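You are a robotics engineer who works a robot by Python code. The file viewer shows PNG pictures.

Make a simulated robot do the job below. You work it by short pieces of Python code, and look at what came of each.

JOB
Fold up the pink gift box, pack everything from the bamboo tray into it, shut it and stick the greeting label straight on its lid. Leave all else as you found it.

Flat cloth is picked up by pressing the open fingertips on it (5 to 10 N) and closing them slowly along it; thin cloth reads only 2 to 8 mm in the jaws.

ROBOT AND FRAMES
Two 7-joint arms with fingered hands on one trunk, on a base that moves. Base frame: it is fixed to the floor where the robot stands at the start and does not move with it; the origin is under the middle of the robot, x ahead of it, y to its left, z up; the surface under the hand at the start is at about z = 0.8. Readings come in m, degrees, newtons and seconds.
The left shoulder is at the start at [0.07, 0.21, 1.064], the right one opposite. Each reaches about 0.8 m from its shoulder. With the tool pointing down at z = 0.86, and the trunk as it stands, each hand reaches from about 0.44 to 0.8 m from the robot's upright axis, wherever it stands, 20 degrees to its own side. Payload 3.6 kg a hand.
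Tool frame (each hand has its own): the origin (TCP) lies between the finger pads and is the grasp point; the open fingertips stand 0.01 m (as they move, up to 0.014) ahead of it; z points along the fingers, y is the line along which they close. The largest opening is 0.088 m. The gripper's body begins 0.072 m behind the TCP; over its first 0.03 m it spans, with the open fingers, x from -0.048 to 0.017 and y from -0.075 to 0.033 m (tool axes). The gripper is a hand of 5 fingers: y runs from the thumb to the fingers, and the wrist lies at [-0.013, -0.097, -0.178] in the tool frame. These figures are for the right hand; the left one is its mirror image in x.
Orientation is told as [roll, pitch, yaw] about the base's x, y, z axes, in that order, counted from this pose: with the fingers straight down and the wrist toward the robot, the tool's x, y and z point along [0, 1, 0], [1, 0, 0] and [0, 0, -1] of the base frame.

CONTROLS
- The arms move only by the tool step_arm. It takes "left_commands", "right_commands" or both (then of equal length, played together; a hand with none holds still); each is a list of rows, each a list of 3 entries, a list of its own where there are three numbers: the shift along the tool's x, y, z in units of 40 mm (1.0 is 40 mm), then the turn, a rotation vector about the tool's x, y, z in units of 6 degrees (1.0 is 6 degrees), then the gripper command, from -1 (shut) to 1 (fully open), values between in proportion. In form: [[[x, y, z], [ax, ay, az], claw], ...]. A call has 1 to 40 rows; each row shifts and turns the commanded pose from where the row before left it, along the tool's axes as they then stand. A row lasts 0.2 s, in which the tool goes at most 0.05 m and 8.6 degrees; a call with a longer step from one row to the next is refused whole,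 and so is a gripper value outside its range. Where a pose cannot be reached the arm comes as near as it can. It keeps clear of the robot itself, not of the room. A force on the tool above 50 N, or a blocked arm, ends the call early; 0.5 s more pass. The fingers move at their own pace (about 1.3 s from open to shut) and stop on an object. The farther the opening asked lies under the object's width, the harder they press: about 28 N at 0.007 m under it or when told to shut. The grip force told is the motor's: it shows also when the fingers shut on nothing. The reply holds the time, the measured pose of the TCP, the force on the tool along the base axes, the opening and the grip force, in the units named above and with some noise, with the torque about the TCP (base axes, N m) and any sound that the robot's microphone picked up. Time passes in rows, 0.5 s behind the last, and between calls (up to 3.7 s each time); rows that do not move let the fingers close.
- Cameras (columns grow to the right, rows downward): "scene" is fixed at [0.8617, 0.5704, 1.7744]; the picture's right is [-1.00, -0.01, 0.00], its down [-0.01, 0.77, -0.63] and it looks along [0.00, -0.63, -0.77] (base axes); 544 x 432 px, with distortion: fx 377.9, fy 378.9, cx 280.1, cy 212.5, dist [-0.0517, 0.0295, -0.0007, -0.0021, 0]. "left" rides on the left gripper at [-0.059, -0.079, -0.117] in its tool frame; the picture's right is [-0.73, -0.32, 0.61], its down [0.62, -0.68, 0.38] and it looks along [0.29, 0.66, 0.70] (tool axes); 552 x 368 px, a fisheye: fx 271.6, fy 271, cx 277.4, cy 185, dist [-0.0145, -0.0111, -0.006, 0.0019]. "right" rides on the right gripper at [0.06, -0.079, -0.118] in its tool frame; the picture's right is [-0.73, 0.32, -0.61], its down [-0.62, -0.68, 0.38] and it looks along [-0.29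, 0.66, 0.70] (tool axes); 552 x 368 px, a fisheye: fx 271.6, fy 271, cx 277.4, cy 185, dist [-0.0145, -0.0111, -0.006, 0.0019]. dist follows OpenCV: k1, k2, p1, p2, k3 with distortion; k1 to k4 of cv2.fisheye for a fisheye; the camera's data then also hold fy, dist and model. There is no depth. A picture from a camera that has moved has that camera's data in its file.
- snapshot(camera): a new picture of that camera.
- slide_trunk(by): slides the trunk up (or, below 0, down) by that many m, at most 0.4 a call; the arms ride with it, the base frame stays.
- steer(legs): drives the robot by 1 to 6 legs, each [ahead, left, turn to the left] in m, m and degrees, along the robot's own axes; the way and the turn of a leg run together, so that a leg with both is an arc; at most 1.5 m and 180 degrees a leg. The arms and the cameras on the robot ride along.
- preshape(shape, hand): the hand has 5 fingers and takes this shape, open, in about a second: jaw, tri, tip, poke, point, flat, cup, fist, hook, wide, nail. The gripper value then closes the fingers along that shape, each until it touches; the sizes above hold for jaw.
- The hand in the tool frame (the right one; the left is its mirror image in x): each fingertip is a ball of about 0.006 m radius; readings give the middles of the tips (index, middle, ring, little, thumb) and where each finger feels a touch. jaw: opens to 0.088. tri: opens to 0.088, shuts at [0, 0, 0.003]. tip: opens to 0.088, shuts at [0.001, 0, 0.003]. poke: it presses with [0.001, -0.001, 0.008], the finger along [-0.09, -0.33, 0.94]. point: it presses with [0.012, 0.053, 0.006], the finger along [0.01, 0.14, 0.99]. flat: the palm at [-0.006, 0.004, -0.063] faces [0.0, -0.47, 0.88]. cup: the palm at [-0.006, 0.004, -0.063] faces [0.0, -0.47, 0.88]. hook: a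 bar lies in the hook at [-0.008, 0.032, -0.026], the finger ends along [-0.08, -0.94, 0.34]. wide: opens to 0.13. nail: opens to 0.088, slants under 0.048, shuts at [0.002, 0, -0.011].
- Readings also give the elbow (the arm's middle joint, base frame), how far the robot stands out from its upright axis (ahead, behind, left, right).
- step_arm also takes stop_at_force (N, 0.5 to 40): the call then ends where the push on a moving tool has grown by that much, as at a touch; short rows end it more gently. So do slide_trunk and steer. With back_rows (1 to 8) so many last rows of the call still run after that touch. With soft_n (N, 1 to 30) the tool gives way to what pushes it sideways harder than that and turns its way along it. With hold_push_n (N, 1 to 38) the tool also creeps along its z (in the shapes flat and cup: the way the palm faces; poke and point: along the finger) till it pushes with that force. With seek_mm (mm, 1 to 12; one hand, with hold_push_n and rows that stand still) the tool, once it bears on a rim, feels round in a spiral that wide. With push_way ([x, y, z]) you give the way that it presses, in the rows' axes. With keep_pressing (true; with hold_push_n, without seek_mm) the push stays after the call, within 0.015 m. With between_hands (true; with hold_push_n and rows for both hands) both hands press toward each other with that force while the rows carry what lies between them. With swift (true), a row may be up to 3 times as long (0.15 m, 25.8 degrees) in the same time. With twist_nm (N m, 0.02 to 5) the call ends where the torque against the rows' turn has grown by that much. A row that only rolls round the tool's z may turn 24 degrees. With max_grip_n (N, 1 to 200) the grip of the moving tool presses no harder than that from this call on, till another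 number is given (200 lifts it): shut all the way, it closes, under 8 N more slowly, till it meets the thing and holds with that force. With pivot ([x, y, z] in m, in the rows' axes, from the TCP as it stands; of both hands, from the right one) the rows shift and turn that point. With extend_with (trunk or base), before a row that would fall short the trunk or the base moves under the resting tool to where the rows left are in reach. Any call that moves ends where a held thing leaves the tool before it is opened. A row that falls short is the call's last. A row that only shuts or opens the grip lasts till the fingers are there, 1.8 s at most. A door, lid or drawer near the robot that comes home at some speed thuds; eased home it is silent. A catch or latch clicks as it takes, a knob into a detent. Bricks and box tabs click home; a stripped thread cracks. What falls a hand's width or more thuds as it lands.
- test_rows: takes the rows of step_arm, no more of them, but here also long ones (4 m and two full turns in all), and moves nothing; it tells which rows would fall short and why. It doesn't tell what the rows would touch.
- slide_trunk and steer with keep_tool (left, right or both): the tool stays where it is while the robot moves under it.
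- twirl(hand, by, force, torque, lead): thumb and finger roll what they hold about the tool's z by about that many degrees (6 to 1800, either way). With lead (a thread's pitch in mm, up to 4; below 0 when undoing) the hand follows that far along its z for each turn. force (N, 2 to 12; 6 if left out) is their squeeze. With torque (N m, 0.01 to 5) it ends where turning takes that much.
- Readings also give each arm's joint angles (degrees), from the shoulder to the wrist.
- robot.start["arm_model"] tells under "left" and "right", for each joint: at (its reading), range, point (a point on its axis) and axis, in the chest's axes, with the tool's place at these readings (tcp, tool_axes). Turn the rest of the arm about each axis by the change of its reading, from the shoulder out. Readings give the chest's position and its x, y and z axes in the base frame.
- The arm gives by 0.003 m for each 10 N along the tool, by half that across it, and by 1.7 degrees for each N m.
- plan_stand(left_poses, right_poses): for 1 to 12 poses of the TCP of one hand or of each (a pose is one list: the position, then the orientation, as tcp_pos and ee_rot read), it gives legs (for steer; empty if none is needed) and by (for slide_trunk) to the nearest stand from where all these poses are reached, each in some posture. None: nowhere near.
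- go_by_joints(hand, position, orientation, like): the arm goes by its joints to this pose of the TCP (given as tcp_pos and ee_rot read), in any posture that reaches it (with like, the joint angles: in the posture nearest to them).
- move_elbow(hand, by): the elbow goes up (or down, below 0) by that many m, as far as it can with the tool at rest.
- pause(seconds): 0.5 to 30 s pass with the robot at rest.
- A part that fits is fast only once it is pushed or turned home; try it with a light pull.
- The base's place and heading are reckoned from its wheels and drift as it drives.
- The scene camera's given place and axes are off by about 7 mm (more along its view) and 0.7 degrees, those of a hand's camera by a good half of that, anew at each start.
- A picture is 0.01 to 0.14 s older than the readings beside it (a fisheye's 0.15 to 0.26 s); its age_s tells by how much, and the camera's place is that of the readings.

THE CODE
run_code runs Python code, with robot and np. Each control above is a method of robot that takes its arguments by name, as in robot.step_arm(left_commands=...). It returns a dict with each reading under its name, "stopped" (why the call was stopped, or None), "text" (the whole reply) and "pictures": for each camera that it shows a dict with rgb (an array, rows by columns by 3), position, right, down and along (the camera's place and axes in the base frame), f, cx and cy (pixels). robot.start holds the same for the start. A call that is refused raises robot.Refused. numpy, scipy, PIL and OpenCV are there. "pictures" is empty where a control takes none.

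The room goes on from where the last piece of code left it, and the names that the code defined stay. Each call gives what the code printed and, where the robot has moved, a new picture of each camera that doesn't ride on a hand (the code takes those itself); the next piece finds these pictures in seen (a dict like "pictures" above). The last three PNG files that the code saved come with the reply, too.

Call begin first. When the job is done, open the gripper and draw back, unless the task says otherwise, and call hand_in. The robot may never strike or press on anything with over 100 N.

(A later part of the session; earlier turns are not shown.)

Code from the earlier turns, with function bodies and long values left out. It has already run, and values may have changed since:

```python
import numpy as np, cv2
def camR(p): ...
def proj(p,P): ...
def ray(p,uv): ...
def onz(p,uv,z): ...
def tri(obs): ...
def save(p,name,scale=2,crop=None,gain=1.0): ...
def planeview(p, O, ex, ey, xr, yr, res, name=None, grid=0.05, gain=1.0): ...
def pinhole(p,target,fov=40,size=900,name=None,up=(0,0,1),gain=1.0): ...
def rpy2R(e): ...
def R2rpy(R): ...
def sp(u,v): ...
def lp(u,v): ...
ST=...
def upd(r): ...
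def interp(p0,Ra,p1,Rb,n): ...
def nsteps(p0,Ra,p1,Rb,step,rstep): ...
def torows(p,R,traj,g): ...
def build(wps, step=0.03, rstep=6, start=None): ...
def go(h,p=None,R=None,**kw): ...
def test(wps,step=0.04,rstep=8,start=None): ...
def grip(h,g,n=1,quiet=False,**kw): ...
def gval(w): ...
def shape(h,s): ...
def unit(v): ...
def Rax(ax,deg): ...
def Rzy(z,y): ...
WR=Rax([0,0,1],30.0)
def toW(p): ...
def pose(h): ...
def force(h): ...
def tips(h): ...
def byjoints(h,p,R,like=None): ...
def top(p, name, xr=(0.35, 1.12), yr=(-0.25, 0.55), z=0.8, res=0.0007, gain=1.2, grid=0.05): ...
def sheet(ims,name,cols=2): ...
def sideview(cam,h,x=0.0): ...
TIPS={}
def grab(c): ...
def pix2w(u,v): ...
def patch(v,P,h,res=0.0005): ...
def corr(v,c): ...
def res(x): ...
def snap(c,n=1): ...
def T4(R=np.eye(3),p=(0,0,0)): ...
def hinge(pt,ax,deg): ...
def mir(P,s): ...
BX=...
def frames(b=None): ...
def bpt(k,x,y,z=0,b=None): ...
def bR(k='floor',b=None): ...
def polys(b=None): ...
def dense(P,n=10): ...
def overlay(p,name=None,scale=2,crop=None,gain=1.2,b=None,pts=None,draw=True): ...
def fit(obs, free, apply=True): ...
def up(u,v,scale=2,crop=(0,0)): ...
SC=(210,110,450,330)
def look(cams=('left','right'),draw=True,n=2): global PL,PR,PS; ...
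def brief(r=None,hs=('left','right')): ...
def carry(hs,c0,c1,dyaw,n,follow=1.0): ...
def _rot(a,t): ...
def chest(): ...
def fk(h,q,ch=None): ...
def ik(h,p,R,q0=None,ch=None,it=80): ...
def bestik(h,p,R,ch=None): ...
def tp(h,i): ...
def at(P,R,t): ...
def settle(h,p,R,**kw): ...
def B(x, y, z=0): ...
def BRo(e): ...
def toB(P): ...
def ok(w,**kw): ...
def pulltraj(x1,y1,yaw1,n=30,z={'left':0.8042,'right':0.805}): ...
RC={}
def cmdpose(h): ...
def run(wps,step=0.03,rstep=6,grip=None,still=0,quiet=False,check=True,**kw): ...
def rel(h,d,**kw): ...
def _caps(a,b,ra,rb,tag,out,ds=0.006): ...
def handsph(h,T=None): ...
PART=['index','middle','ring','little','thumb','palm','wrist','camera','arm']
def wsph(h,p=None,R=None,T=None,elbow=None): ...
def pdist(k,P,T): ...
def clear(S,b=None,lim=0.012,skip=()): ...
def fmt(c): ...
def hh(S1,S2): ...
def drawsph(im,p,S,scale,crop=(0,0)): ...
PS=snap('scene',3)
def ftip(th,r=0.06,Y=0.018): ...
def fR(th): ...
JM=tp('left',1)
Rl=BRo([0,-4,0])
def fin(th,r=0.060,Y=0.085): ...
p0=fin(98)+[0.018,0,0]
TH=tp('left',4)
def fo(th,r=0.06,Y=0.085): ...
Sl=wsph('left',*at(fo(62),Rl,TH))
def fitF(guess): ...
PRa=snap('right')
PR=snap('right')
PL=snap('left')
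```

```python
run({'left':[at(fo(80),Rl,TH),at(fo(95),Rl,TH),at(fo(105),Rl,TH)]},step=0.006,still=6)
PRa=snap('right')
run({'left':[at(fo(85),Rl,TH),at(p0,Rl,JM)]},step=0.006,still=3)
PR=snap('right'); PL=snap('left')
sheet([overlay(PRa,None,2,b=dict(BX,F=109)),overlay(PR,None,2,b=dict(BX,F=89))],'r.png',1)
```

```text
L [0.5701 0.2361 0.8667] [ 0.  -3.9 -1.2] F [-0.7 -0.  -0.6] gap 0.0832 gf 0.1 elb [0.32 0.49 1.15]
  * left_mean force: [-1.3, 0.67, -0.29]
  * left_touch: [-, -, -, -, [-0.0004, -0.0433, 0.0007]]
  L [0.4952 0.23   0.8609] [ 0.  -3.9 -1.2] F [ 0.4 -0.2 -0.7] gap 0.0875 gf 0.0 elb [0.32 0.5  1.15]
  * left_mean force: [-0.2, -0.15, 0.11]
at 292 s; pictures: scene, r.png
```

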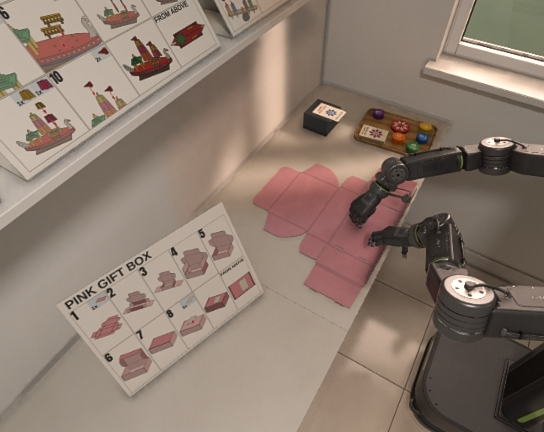

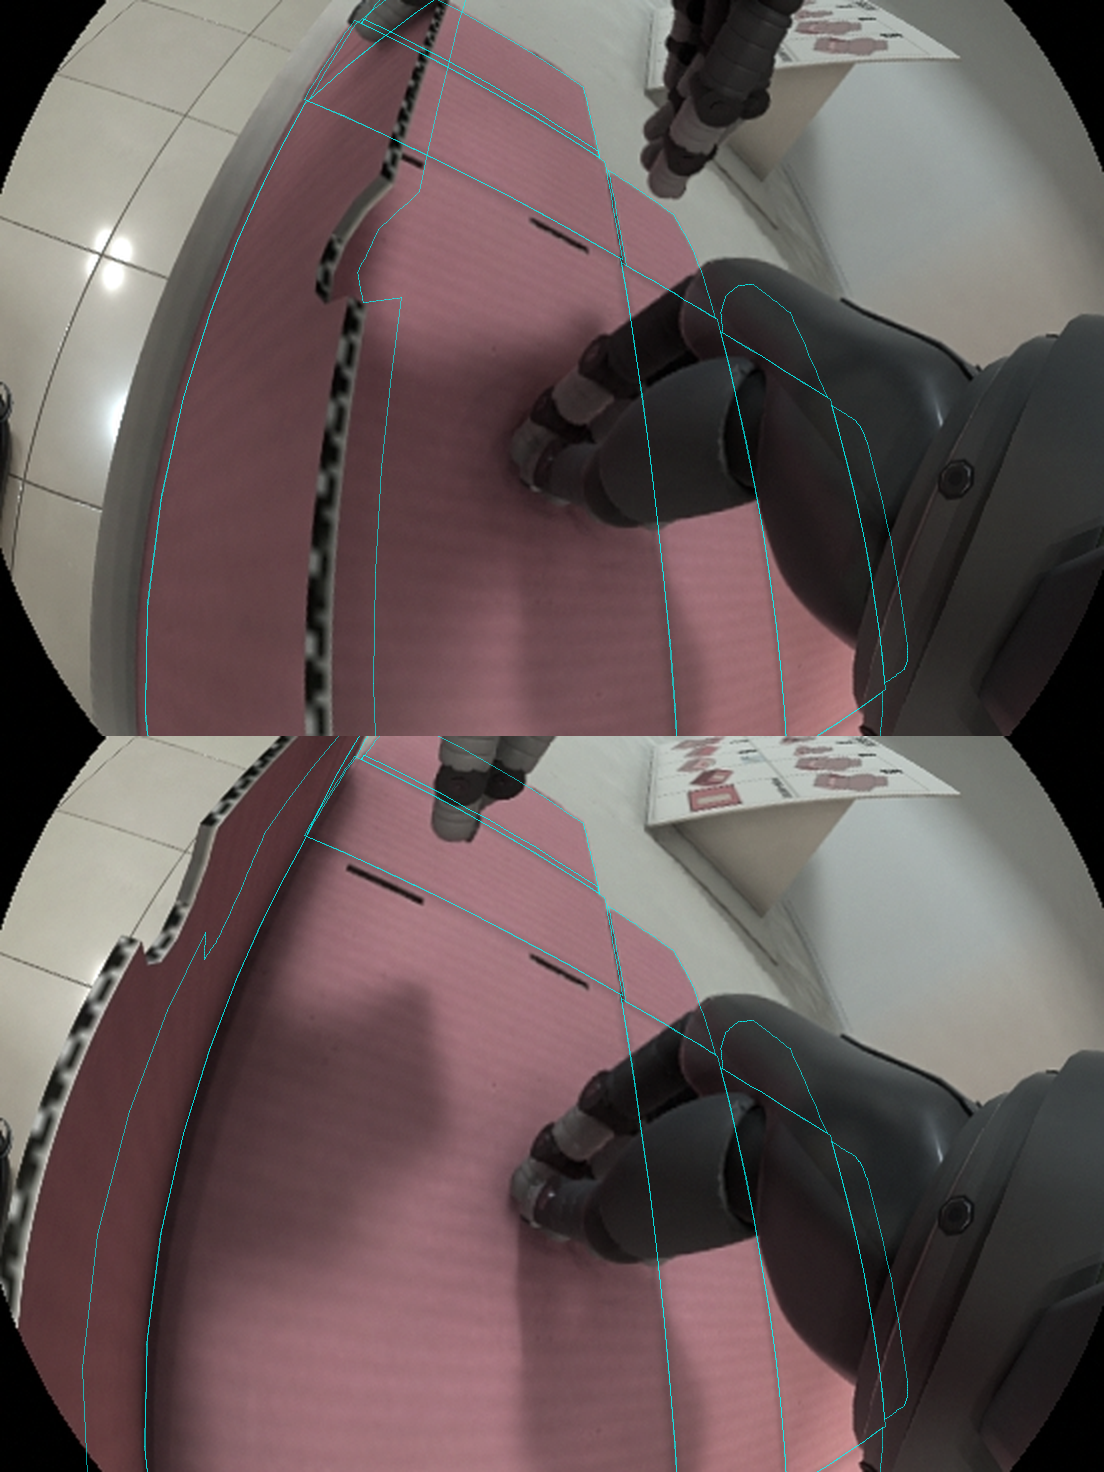

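```python
BX['F']=83.5
run({'left':[(pose('left')[0]+[0,0,0.06],None)],'right':[(pose('right')[0]+[0,0,0.03],None)]})
run({'right':[([0.60,0.08,0.93],rpy2R([0,-10,50])),([0.60,-0.03,0.93],rpy2R([0,-18,50]))]})
shape('right','flat'); upd(robot.pause(seconds=0.5)); MIDR=tp('right',1); print(ST['right_fingertips'])
FLAT={'right':np.array(ST['right_fingertips']),'left':TIPS['flat']}
def stand_eval(x,y,hd,z,P):
    ch=(np.array([x,y,z]),Rax([0,0,1],hd)); out=[]
    for h,p,R in P:
        q,err,m,el=bestik(h,p,R,ch); out.append('%5.0f'%(m if err<0.002 else -1000*err))
    print((x,y,hd,z),*out)
P=[('left',[0.505,0.17,0.86],rpy2R([0,-5,0])),('left',[0.48,0.23,0.94],rpy2R([0,-5,0])),('left',[0.59,0.18,0.813],rpy2R([0,-5,-60])),('left',[0.56,0.3,0.813],rpy2R([0,-5,-85])),
   ('right',*at([0.79,0.06,0.812],rpy2R([0,-20,75]),MIDR)),('right',*at([0.62,0.08,0.95],rpy2R([0,-20,85]),MIDR)),('right',*at([0.68,0.14,0.86],rpy2R([0,-10,105]),MIDR))]
print(chest())
for s in[(0.03,0.17,15,1.10),(0.05,0.17,15,1.08),(0.07,0.2,0,1.08),(0.04,0.14,25,1.08),(0.07,0.14,25,1.08),(0.07,0.17,15,1.12)]: stand_eval(*s,P)
```

```text
L [0.4942 0.2307 0.9204] [ 0.  -3.9 -1.2] F [-0.4  0.   0.3] gap 0.0875 gf 0.0 elb [0.31 0.51 1.18]
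  R [0.6084 0.1515 0.8418] [-0.  -3.  63.5] F [-0.3 -0.3  0.2] gap 0.0 gf 10.7 elb [ 0.33 -0.11  1.05]
  R [ 0.5999 -0.0297  0.9322] [ -0.  -17.8  50.1] F [-0.4  0.3  0.3] gap 0.0 gf 9.8 elb [ 0.24 -0.27  1.08]
[[0.0097, 0.0808, -0.0209], [-0.0081, 0.0894, -0.016], [-0.0274, 0.0812, -0.0201], [-0.0462, 0.0642, -0.031], [0.0347, 0.048, -0.0405]]
(array([-0.0257,  0.1551,  1.1537]), array([[ 1.    , -0.0015,  0.0032],
       [ 0.0015,  1.    , -0.0006],
       [-0.0032,  0.0006,  1.    ]]))
(0.03, 0.17, 15, 1.1)    14    17    29    30   -31    25    -6
(0.05, 0.17, 15, 1.08)    14    17    33    33   -10    25     2
(0.07, 0.2, 0, 1.08)    11    10    40    33   -35    22   -13
(0.04, 0.14, 25, 1.08)    16    19    19    21    16    27     8
(0.07, 0.14, 25, 1.08)    15    19    25    27    26    23    13
(0.07, 0.17, 15, 1.12)    11    15    35    35    -5    30     8
at 298 s; pictures: scene
```

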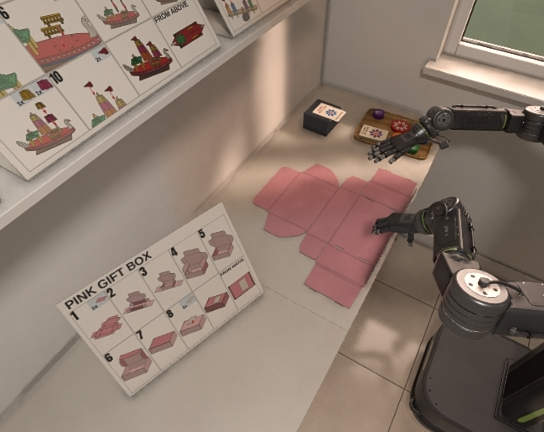

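```python
run({'left':[([0.52,0.22,1.03],rpy2R([0,-15,-20]))],'right':[([0.55,-0.08,1.03],rpy2R([0,-18,20]))]})
r=upd(robot.steer(legs=[[0.092,-0.015,0],[0,0,25]])); r=upd(robot.slide_trunk(by=-0.07)); RC.clear(); brief(r); print(chest())
run({'left':[([0.52,0.28,0.96],rpy2R([0,-5,0]))],'right':[([0.66,0.0,0.95],rpy2R([0,-18,60]))]},still=3)
look()
```

```text
L [0.5197 0.2177 1.0289] [  0.3 -15.1 -20.1] F [-1.2 -0.6  0.1] gap 0.0875 gf 0.0 elb [0.28 0.55 1.22]
  R [ 0.5501 -0.0809  1.0308] [  0.1 -18.1  19.9] F [0.2 0.2 0.1] gap 0.0807 gf 0.0 elb [ 0.19 -0.32  1.12]
  L [0.5336 0.427  0.9607] [  0.4 -15.1   4.6] F [ 0.  -0.4  0. ] gap 0.0875 gf 0.0 elb [0.18 0.62 1.16]
  R [0.6869 0.1665 0.9611] [ -0.1 -18.   44.6] F [-0.   0.2 -0.1] gap 0.0807 gf 0.0 elb [ 0.46 -0.2   1.05]
(array([0.0644, 0.1418, 1.0798]), array([[ 0.9078, -0.4194,  0.0027],
       [ 0.4194,  0.9078,  0.0006],
       [-0.0027,  0.0006,  1.    ]]))
  L [0.5199 0.2789 0.9592] [-0.2 -5.1  0.4] F [-0.1  0.2  1. ] gap 0.0875 gf 0.0 elb [0.26 0.55 1.18]
  R [ 0.6596 -0.0011  0.9507] [ -0.1 -18.1  60. ] F [ 0.4 -0.8  0.3] gap 0.0807 gf 0.0 elb [ 0.35 -0.3   1.09]
  * left_mean force: [-0.04, -0.02, 0.03]
  * right_mean force: [-0.09, 0.14, -0.12]
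at 306 s; pictures: scene, s.png, l.png, r.png
```

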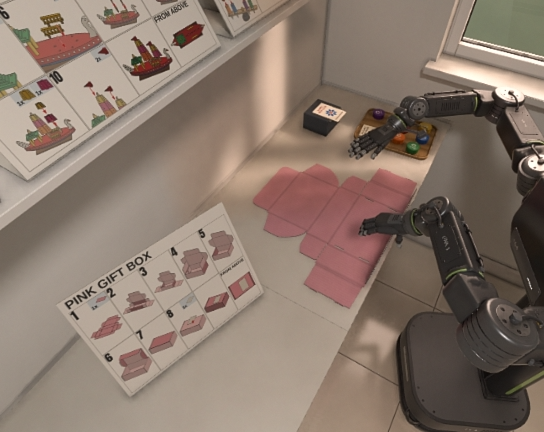

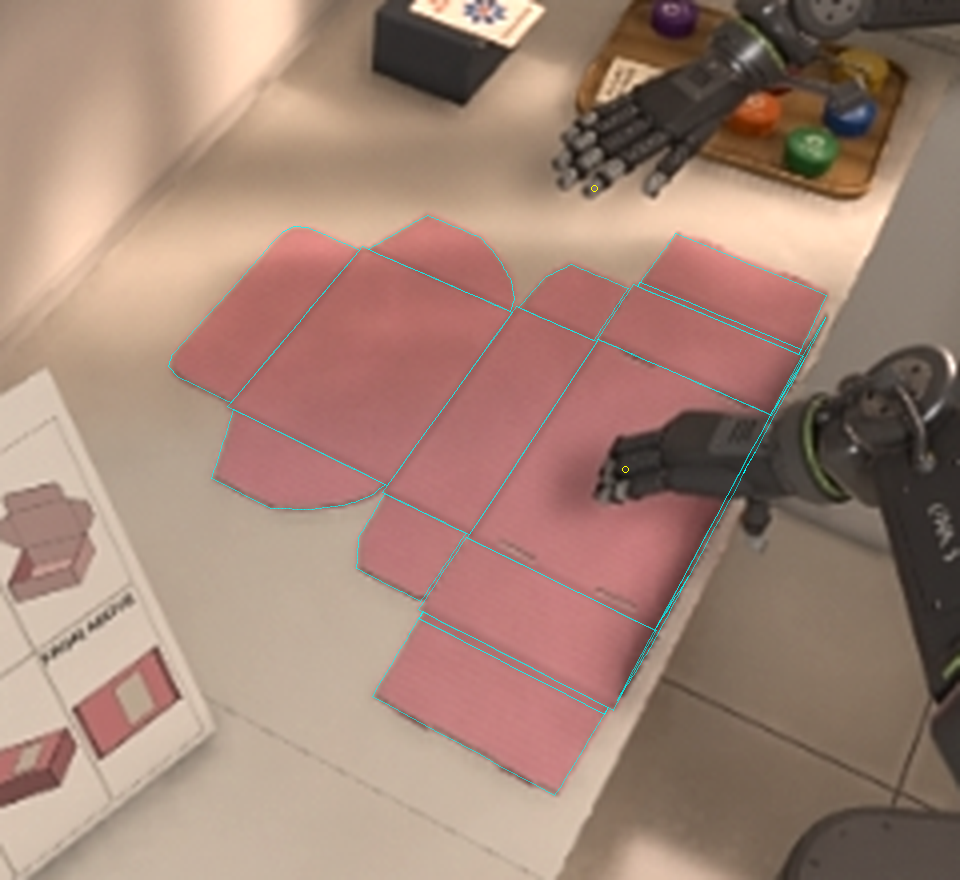

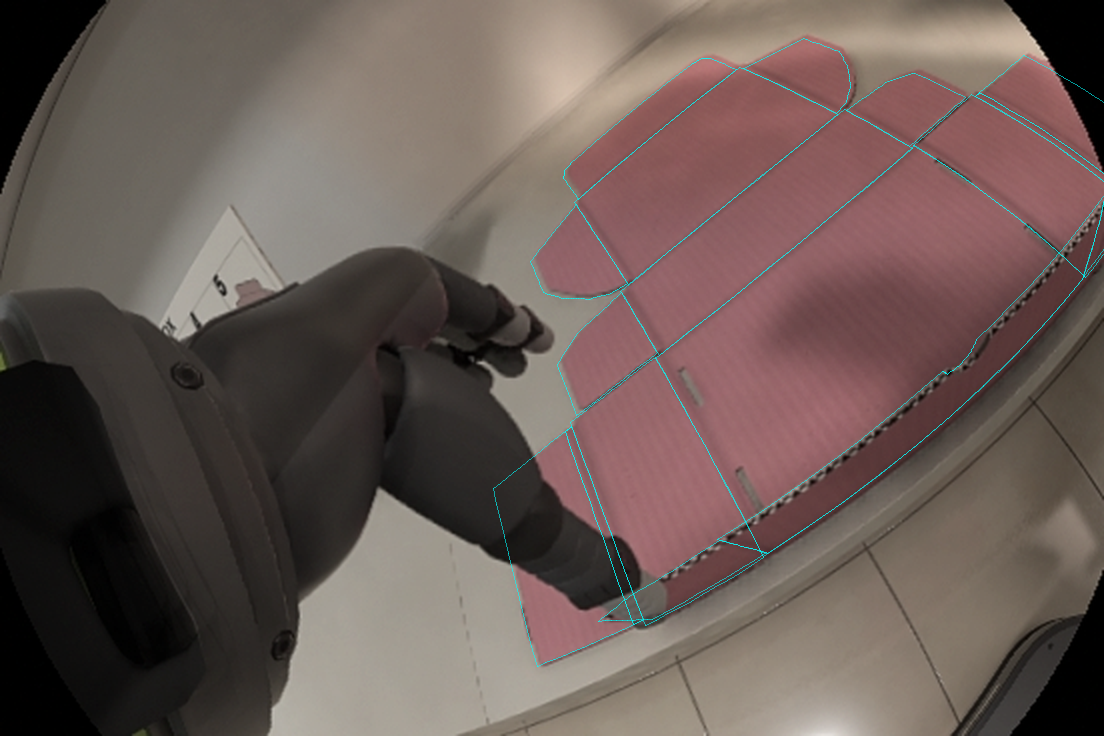

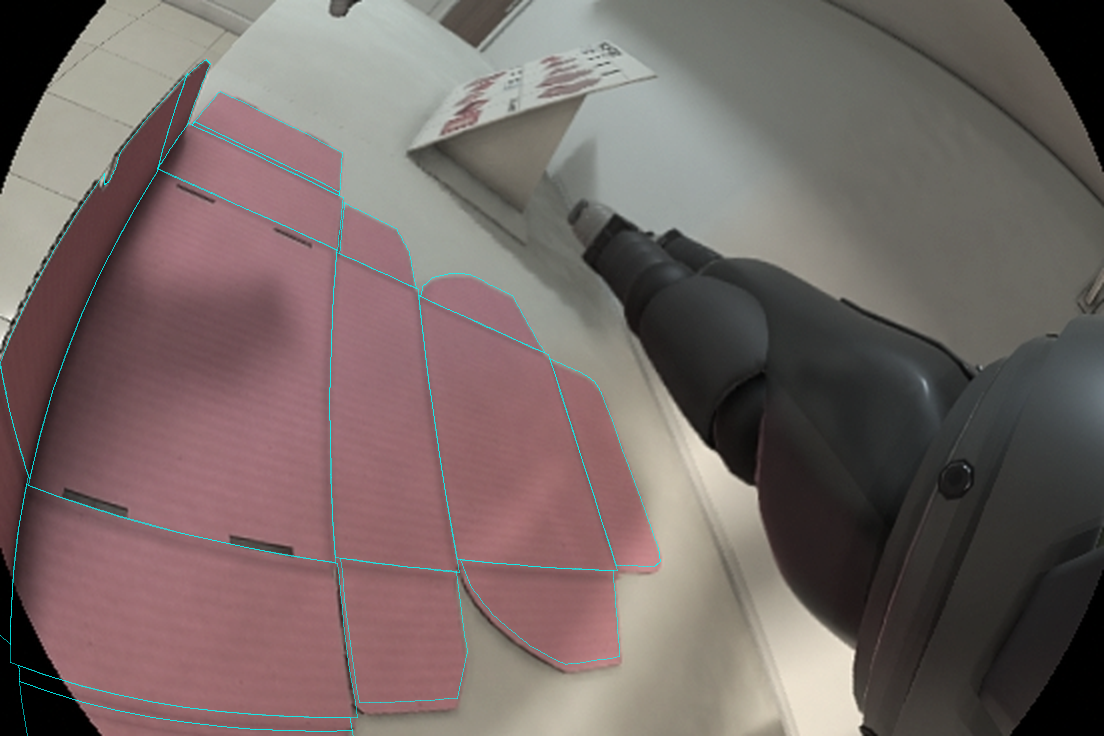

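```python
Rl=BRo([0,-6,0]); Pp=B(-0.085,0.025,0.052)
run({'left':[(Pp+[0,0,0.08],Rl)]},grip=gval(0.04),still=4)
run({'left':[(Pp,Rl)]},step=0.012,still=1)
grip('left',-1,max_grip_n=22); print(ST['left_fingertips'])
run({'left':[(Pp+[0,0,0.012],Rl),(Pp+[-0.02,0.06,0.012],Rl)]},step=0.005,still=3)
BX.update(x=BX['x']-0.02,y=BX['y']+0.06)
look(('right',))
```

```text
L [0.5033 0.1782 0.932 ] [ 0.1 -6.  -1.5] F [ 0.6 -0.6 -0.1] gap 0.04 gf 0.1 elb [0.31 0.47 1.18]
  * left_mean force: [0.04, -0.82, -0.42]
  L [0.505  0.1779 0.8532] [-0.  -6.  -1.5] F [ 0.1 -0.3  0. ] gap 0.0399 gf 0.1 elb [0.33 0.46 1.14]
  L [0.5048 0.1782 0.8528] [ 0.  -6.  -1.3] F [0.3 0.2 0.4] gap 0.0001 gf 22.4 elb [0.32 0.46 1.13]
  * left_mean force: [-0.1, 0.07, 0.05]
  * left_touch: [[-0.0052, 0.0014, 0.0032], [0.0114, -0.0006, 0.0041], [0.0228, -0.0023, 0.0004], [0.035, -0.0042, -0.0101], [-0.0011, -0.0029, 0.002]]
[[-0.0051, 0.0046, 0.0034], [0.0111, 0.0035, 0.0031], [0.0229, 0.0016, 0.0], [0.0356, 0.0007, -0.0099], [-0.0007, -0.0056, 0.0023]]
  L [0.4857 0.2401 0.8631] [-0.  -5.9 -1.1] F [ 0.5  0.3 -1.1] gap 0.0001 gf 21.8 elb [0.3  0.52 1.14]
  * left_mean force: [-0.07, 0.25, -0.49]
  * left_touch: [[-0.0062, 0.0005, 0.0025], [0.0093, -0.0013, 0.0026], [0.023, -0.0031, 0.0004], [0.0356, -0.0049, -0.01], [-0.0005, -0.0032, 0.0019]]
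at 317 s; pictures: scene, s.png, r.png
```

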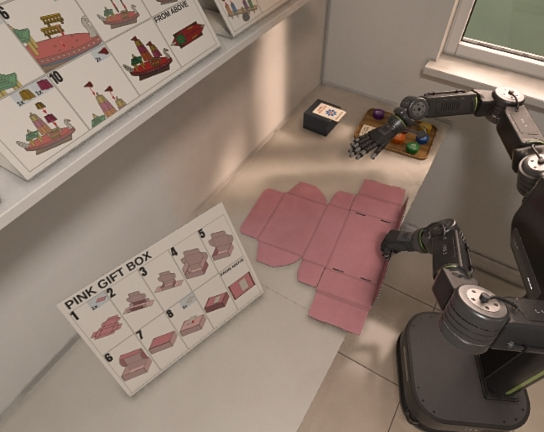

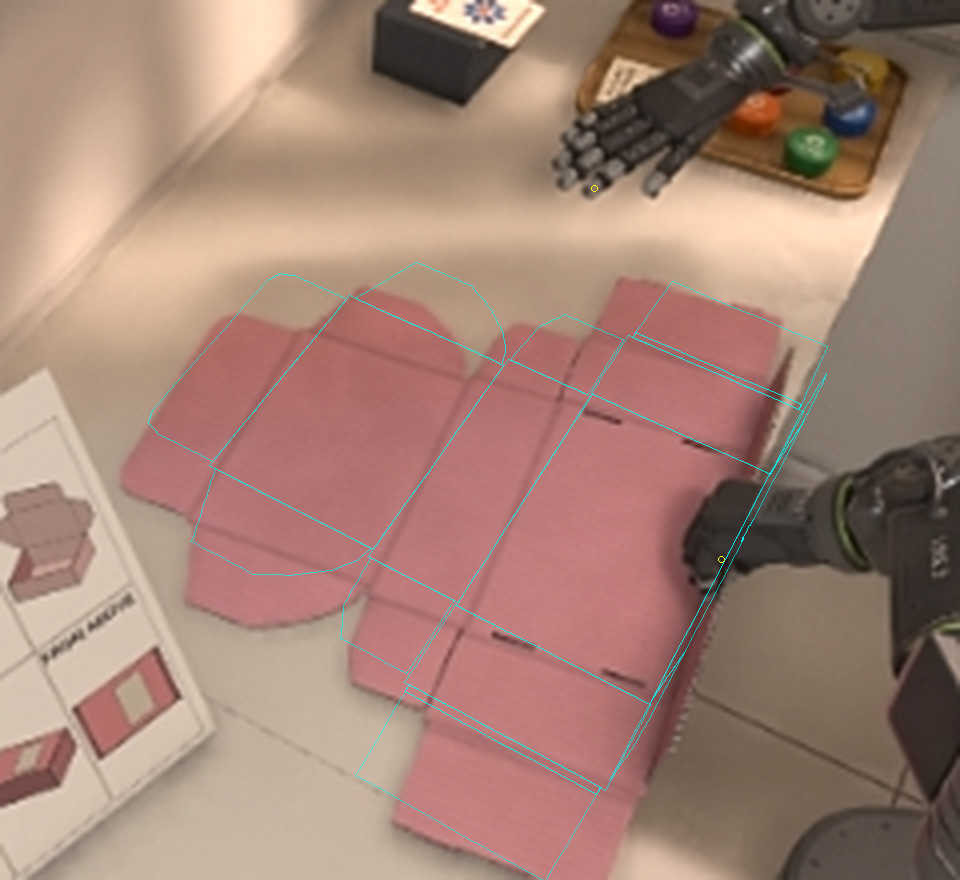

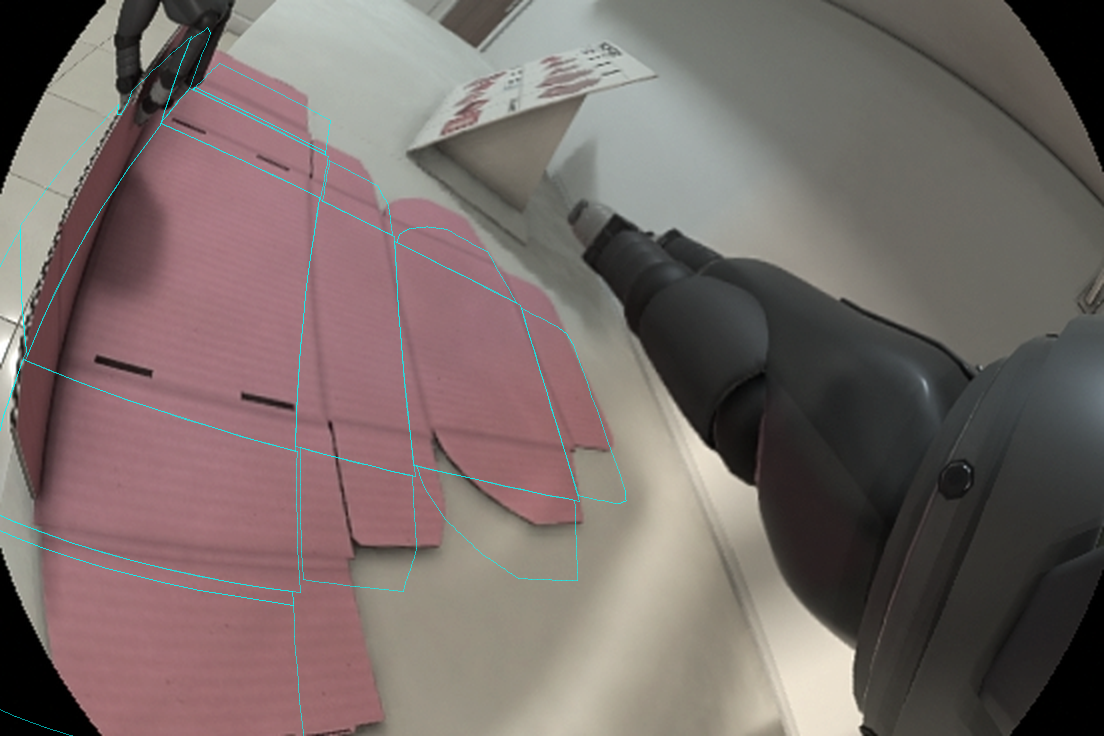

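```python
pl_,_=cmdpose('left')
Rl=rpy2R([0,-6,-9.5])
run({'left':[(pl_+[0,0,0.0],Rl)]},rstep=1,still=2)
Rl=rpy2R([0,-1,-9.5])
run({'left':[(pl_+[0.012,0,0.10],Rl)]},step=0.008,still=4)
BX.update(x=0.572,y=0.213,z=0.893,yaw=0,pitch=13.5)
look(('right',))
```

```text
L [0.4848 0.2373 0.8649] [-0.1 -5.7 -9.5] F [ 0.6 -0.7 -0.2] gap 0.0001 gf 21.8 elb [0.29 0.53 1.15]
  * left_mean force: [-0.28, -0.27, -0.18]
  * left_touch: [[-0.0052, 0.0019, 0.0037], [0.01, -0.0021, 0.0032], [0.0211, -0.0044, -0.0012], -, [0.0016, -0.0031, 0.0022]]
  L [0.4977 0.2382 0.9645] [-0.3 -1.  -9.3] F [ 0.1 -0.5 -0.9] gap 0.0001 gf 22.0 elb [0.27 0.52 1.21]
  * left_mean force: [0.05, 0.0, -0.51]
  * left_touch: [[-0.0043, 0.0014, 0.0031], [0.0094, -0.0021, 0.003], [0.0219, -0.0048, 0.0001], -, [0.0003, -0.0024, 0.0019]]
at 323 s; pictures: scene, s.png, r.png
```

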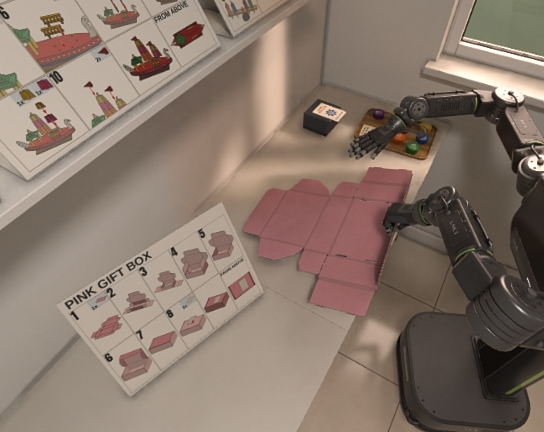

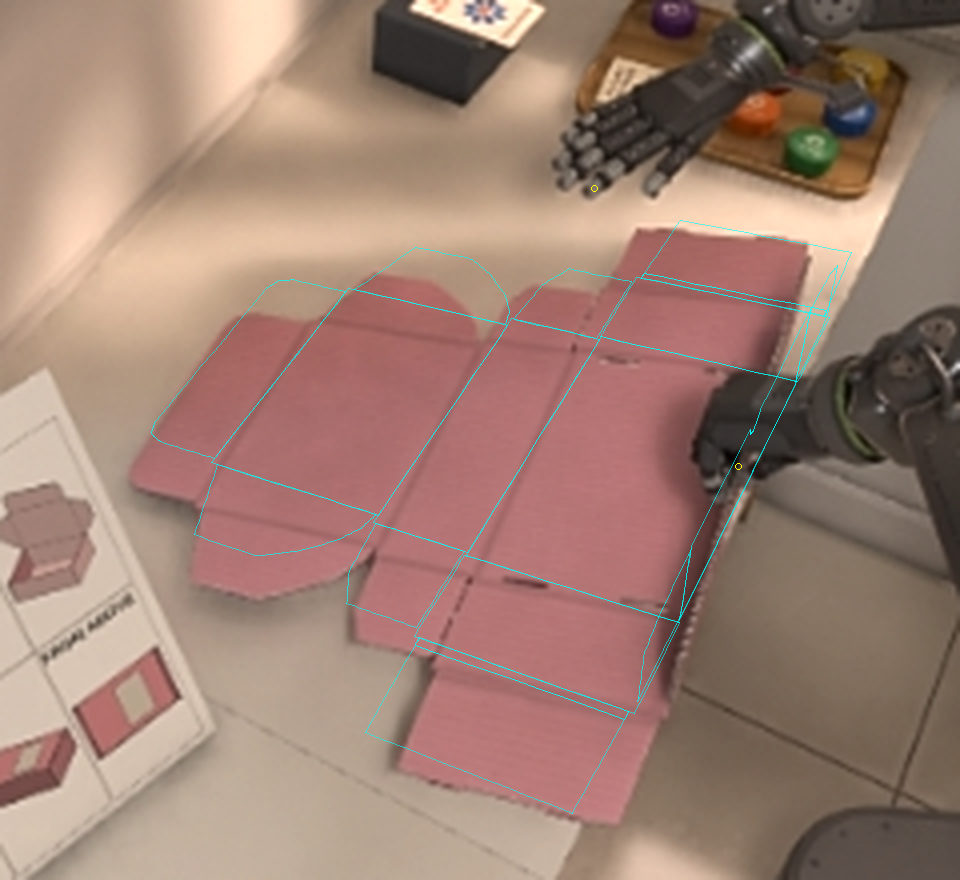

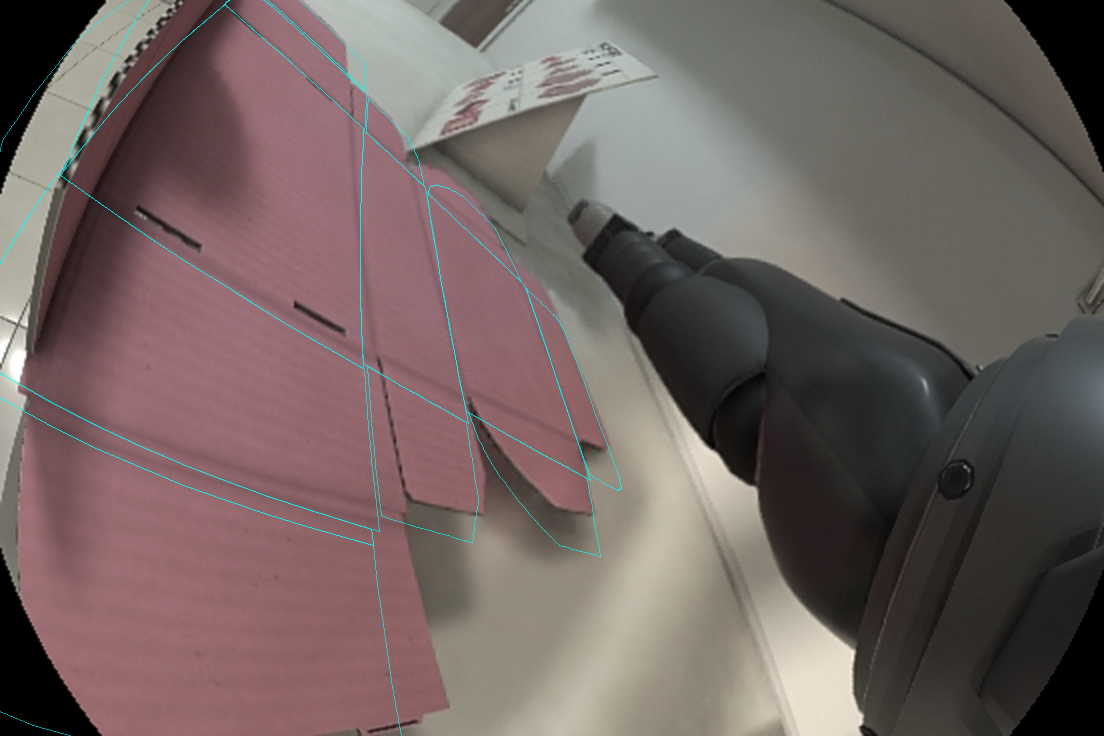

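```python
def us(u,v): return up(u,v,4,SC)
fit([(PR,up(379,360),'floor',.08,-.121),(PR,up(470,400),'B',.158,-.114),(PR,up(590,512),'Wr',.28,-.181),(PR,up(450,708),'Ir',.073,-.283),(PR,up(345,42),'Il',.073,.283),(PR,up(408,497),'Br',.082,-.194),
     (PS,us(399,768),'Il',.073,.283),(PS,us(619,822),'Il',-.073,.283),(PS,us(637,230),'Ir',.073,-.283),(PS,us(809,243),'Ir',-.073,-.283),(PS,us(193,582),'Wl',.28,.181),(PS,us(260,599),'Wl',.224,.181),(PS,us(376,275),'Wr',.28,-.181)],['x','y','z','yaw','pitch','roll'])
for q in[(.224,-.181),(.28,-.181),(.2,-.112),(.24,-.15),(.138,-.194)]: print(q,bpt('floor',*q))
print(bpt('floor',.382,0),bpt('floor',-.079,0))
```

```text
{'x': np.float64(0.5729), 'y': np.float64(0.2182), 'z': np.float64(0.8893), 'yaw': np.float64(6.7821), 'pitch': np.float64(13.8802), 'roll': np.float64(1.9202)} res [0.2 2.8 2.3 0.8 0.3 1.3 0.8 1.2 0.2 1.2 0.2 0.6 0. ]
(0.224, -0.181) [0.8087 0.064  0.8297]
(0.28, -0.181) [0.8627 0.0704 0.8163]
(0.2, -0.112) [0.778  0.1298 0.8377]
(0.24, -0.15) [0.8208 0.0967 0.8269]
(0.138, -0.194) [0.7273 0.0413 0.8499]
[0.9411 0.2619 0.7977] [0.4967 0.2091 0.9083]
at 323 s; pictures: none, as the robot has not moved
```

```python
pl_,_=cmdpose('left')
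Rl=rpy2R([0,-1,-25])
run({'left':[(pl_+[0.0,0.025,0.0],Rl)]},step=0.004,rstep=1.5,still=4)
BX.update(yaw=-4,y=0.228)
look(('right',))
```

```text
L [0.4975 0.2633 0.966 ] [ -0.1  -0.8 -24.7] F [-0.  -0.6  0.2] gap 0.0001 gf 21.8 elb [0.24 0.55 1.19]
  * left_mean force: [0.21, -0.06, -0.74]
  * left_touch: [[-0.006, 0.0013, 0.0027], [0.0101, -0.0018, 0.0016], [0.0221, -0.0049, -0.0011], -, [0.0006, -0.0028, 0.0031]]
at 326 s; pictures: scene, s.png, r.png
```

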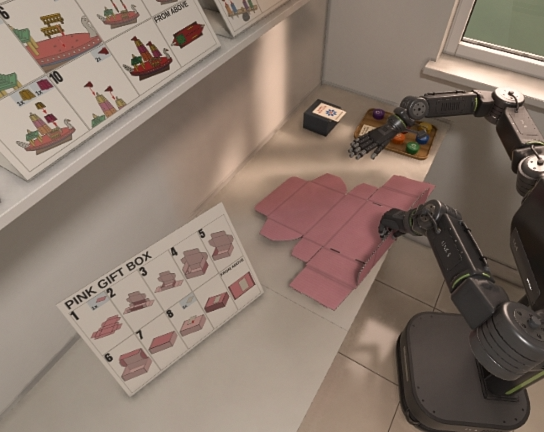

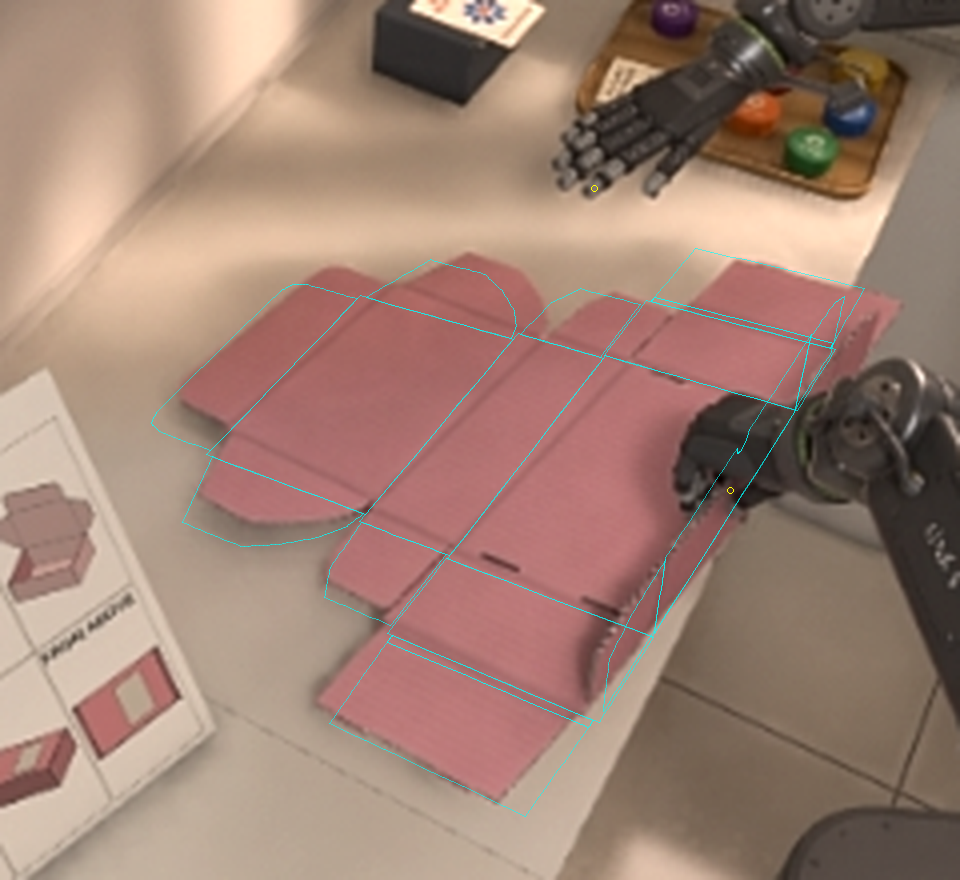

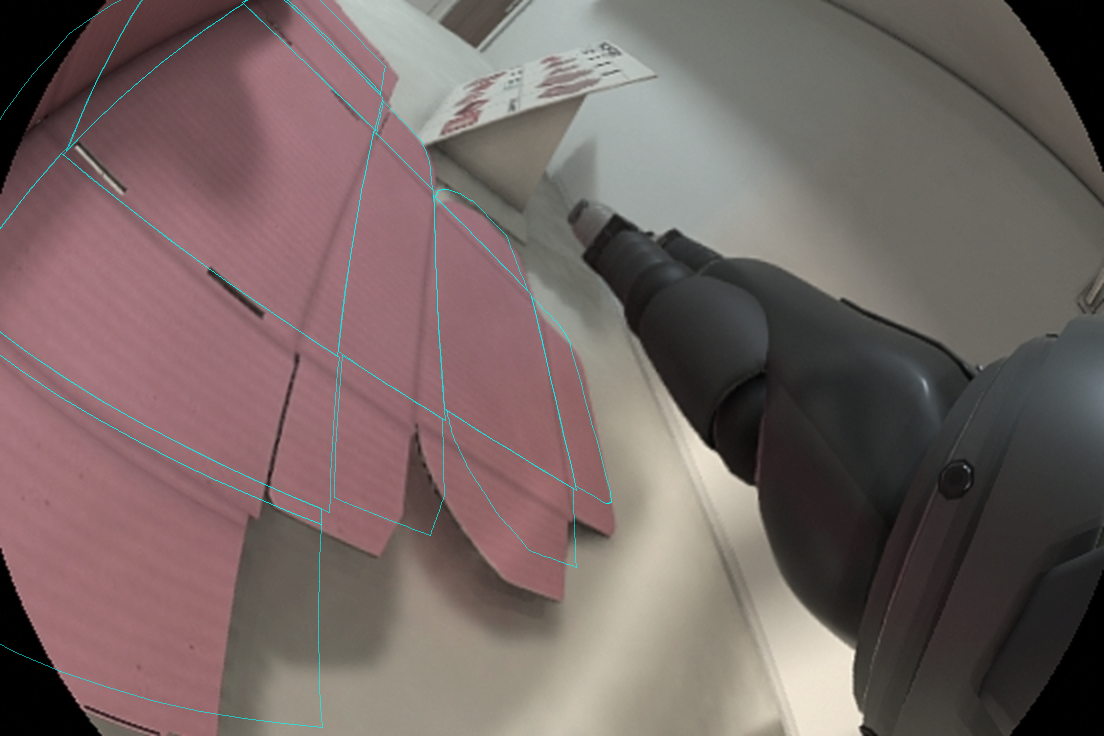

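```python
fit([(PR,up(297,354),'floor',.08,-.121),(PR,up(416,426),'B',.158,-.114),(PR,up(562,599),'Wr',.28,-.181),(PR,up(398,77),'Il',.073,.283),(PR,up(270,500),'Br',.082,-.194),
     (PS,us(319,703),'Il',.073,.283),(PS,us(497,800),'Il',-.073,.283),(PS,us(737,260),'Ir',.073,-.283),(PS,us(904,301),'Ir',-.073,-.283),(PS,us(200,491),'Wl',.28,.181),(PS,us(250,521),'Wl',.224,.181),(PS,us(468,252),'Wr',.28,-.181)],['x','y','z','yaw','pitch','roll'])
for q in[(.224,-.181),(.28,-.181),(.2,-.112),(.24,-.15),(.138,-.194)]: print(q,bpt('floor',*q))
print(bpt('floor',.382,0),bpt('floor',-.079,0))
# room obstacles as boxes (table frame): tray with goods, label stand, card
OBST={'tray':((0.50,-0.45,0.8),(0.82,-0.23,0.852)),'holder':((0.82,-0.39,0.8),(0.96,-0.24,0.89)),'card':((0.74,0.45,0.8),(1.05,0.95,1.07)),'wall':((1.10,-1,0),(2,2,2)),'side':((-1,-1.5,0),(2,-0.51,2))}
def room(S,lim=0.03):
    o={}
    for k,(a,b) in OBST.items():
        d=np.linalg.norm(np.maximum(np.maximum(np.array(a)-S[:,:3],S[:,:3]-np.array(b)),0),axis=1)-S[:,3]
        if d.min()<lim: o[(k,PART[int(S[d.argmin(),4])])]=d.min()
    return o
def report(h,p,R,b=None,T=None,lim=0.012,other=True,q0=None,skip=()):
    q,err,m,el=ik(h,np.array(p,float),R,q0,it=40); S=wsph(h,p,R,T,el); o='right' if h=='left' else 'left'
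    print('ik %3.0f'%(m if err<0.002 else -1000*err),'|',fmt({**clear(S,b,lim,skip),**room(S)}),'|',hh(S,wsph(o)) if other else '')
    return q
tipW=bpt('floor',0.24,-0.15); tipW[2]=0.8095
Rr=rpy2R([0,-19,BX['yaw']+80])
for d in(0.05,0.025,0):
    report('right',*at(tipW-d*Rax([0,0,1],BX['yaw']+80)[:,0],Rr,MIDR))
```

```text
{'x': np.float64(0.5632), 'y': np.float64(0.2256), 'z': np.float64(0.8895), 'yaw': np.float64(-9.2082), 'pitch': np.float64(13.5076), 'roll': np.float64(1.7771)} res [1.2 1.5 1.6 0.7 0.5 1.  1.6 0.4 2.1 0.6 0.5 0.8]
(0.224, -0.181) [0.7479 0.0123 0.8318]
(0.28, -0.181) [0.8017 0.0036 0.8187]
(0.2, -0.112) [0.7364 0.0841 0.8395]
(0.24, -0.15) [0.7685 0.0404 0.829 ]
(0.138, -0.194) [0.6632 0.0129 0.8515]
[0.9298 0.1661 0.8003] [0.4874 0.2379 0.908 ]
ik  23 | table/thumb:0 table/middle:4 table/ring:5 table/index:6 tray/wrist:6 table/little:10 | thumb-index:366
ik  24 | table/thumb:0 table/middle:4 table/ring:5 table/index:6 Wr/ring:8 Wr/middle:10 table/little:10 Wr/index:11 tray/wrist:18 | thumb-index:353
ik  26 | Wr/little:-1 Wr/ring:-1 table/thumb:0 Wr/index:1 Wr/middle:2 table/middle:4 table/ring:5 table/index:6 table/little:10 | thumb-index:341
at 326 s; pictures: none, as the robot has not moved
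```

```python
pl_,_=cmdpose('left')
run({'left':[(pl_+[0.012,-0.002,0.03],rpy2R([0,2,-25]))]},step=0.006,still=1)
BX.update(z=BX['z']+0.0247,pitch=17.3,x=BX['x']+0.005)
dirn=Rax([0,0,1],BX['yaw']+80)[:,0]
Rr=Rax(dirn,7)@rpy2R([0,-21,BX['yaw']+80])
tipW=bpt('floor',0.24,-0.15); tipW[2]=0.811
for d in(0.05,0.025,0): report('right',*at(tipW-d*dirn,Rr,MIDR))
run({'right':[at(tipW-0.055*dirn+[0,0,0.10],Rr,MIDR),at(tipW-0.05*dirn+[0,0,0.012],Rr,MIDR)]},step=0.015,still=3)
print(tips('right'))
look()
```

```text
L [0.5102 0.2615 0.9947] [ -0.1   2.  -24.9] F [ 0.4  0.7 -0.5] gap 0.0001 gf 22.4 elb [0.25 0.54 1.2 ]
  * left_touch: [[-0.0056, 0.0023, 0.0032], [0.0103, -0.0019, 0.002], [0.0219, -0.0044, -0.0016], -, [0.0012, -0.0028, 0.0029]]
ik  16 | tray/wrist:-2 table/thumb:2 table/ring:4 table/middle:5 table/little:6 table/index:9 | thumb-index:370
ik  17 | table/thumb:2 table/ring:4 table/middle:5 table/little:6 tray/wrist:8 table/index:9 | thumb-index:356
ik  19 | table/thumb:2 table/ring:4 table/middle:5 table/little:6 Wr/index:8 Wr/ring:9 Wr/little:9 table/index:9 Wr/middle:10 tray/wrist:23 | thumb-index:344
  R [ 0.714  -0.0748  0.7767] [  7.4 -21.   68.3] F [ 0.6 -0.5  0.5] gap 0.0807 gf 0.0 elb [ 0.42 -0.25  1.02]
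  * left_touch: [[-0.0047, 0.002, 0.0033], [0.0096, -0.0022, 0.0018], [0.0228, -0.0048, -0.0003], -, [0.0011, -0.0032, 0.0034]]
  * right_mean force: [0.27, 0.26, -0.01]
[[ 0.7336 -0.0096  0.8265]
 [ 0.7522 -0.006   0.8226]
 [ 0.7674 -0.0199  0.8212]
 [ 0.7791 -0.0458  0.8229]
 [ 0.6973 -0.0383  0.8333]]
at 331 s; pictures: scene, s.png, l.png, r.png
```

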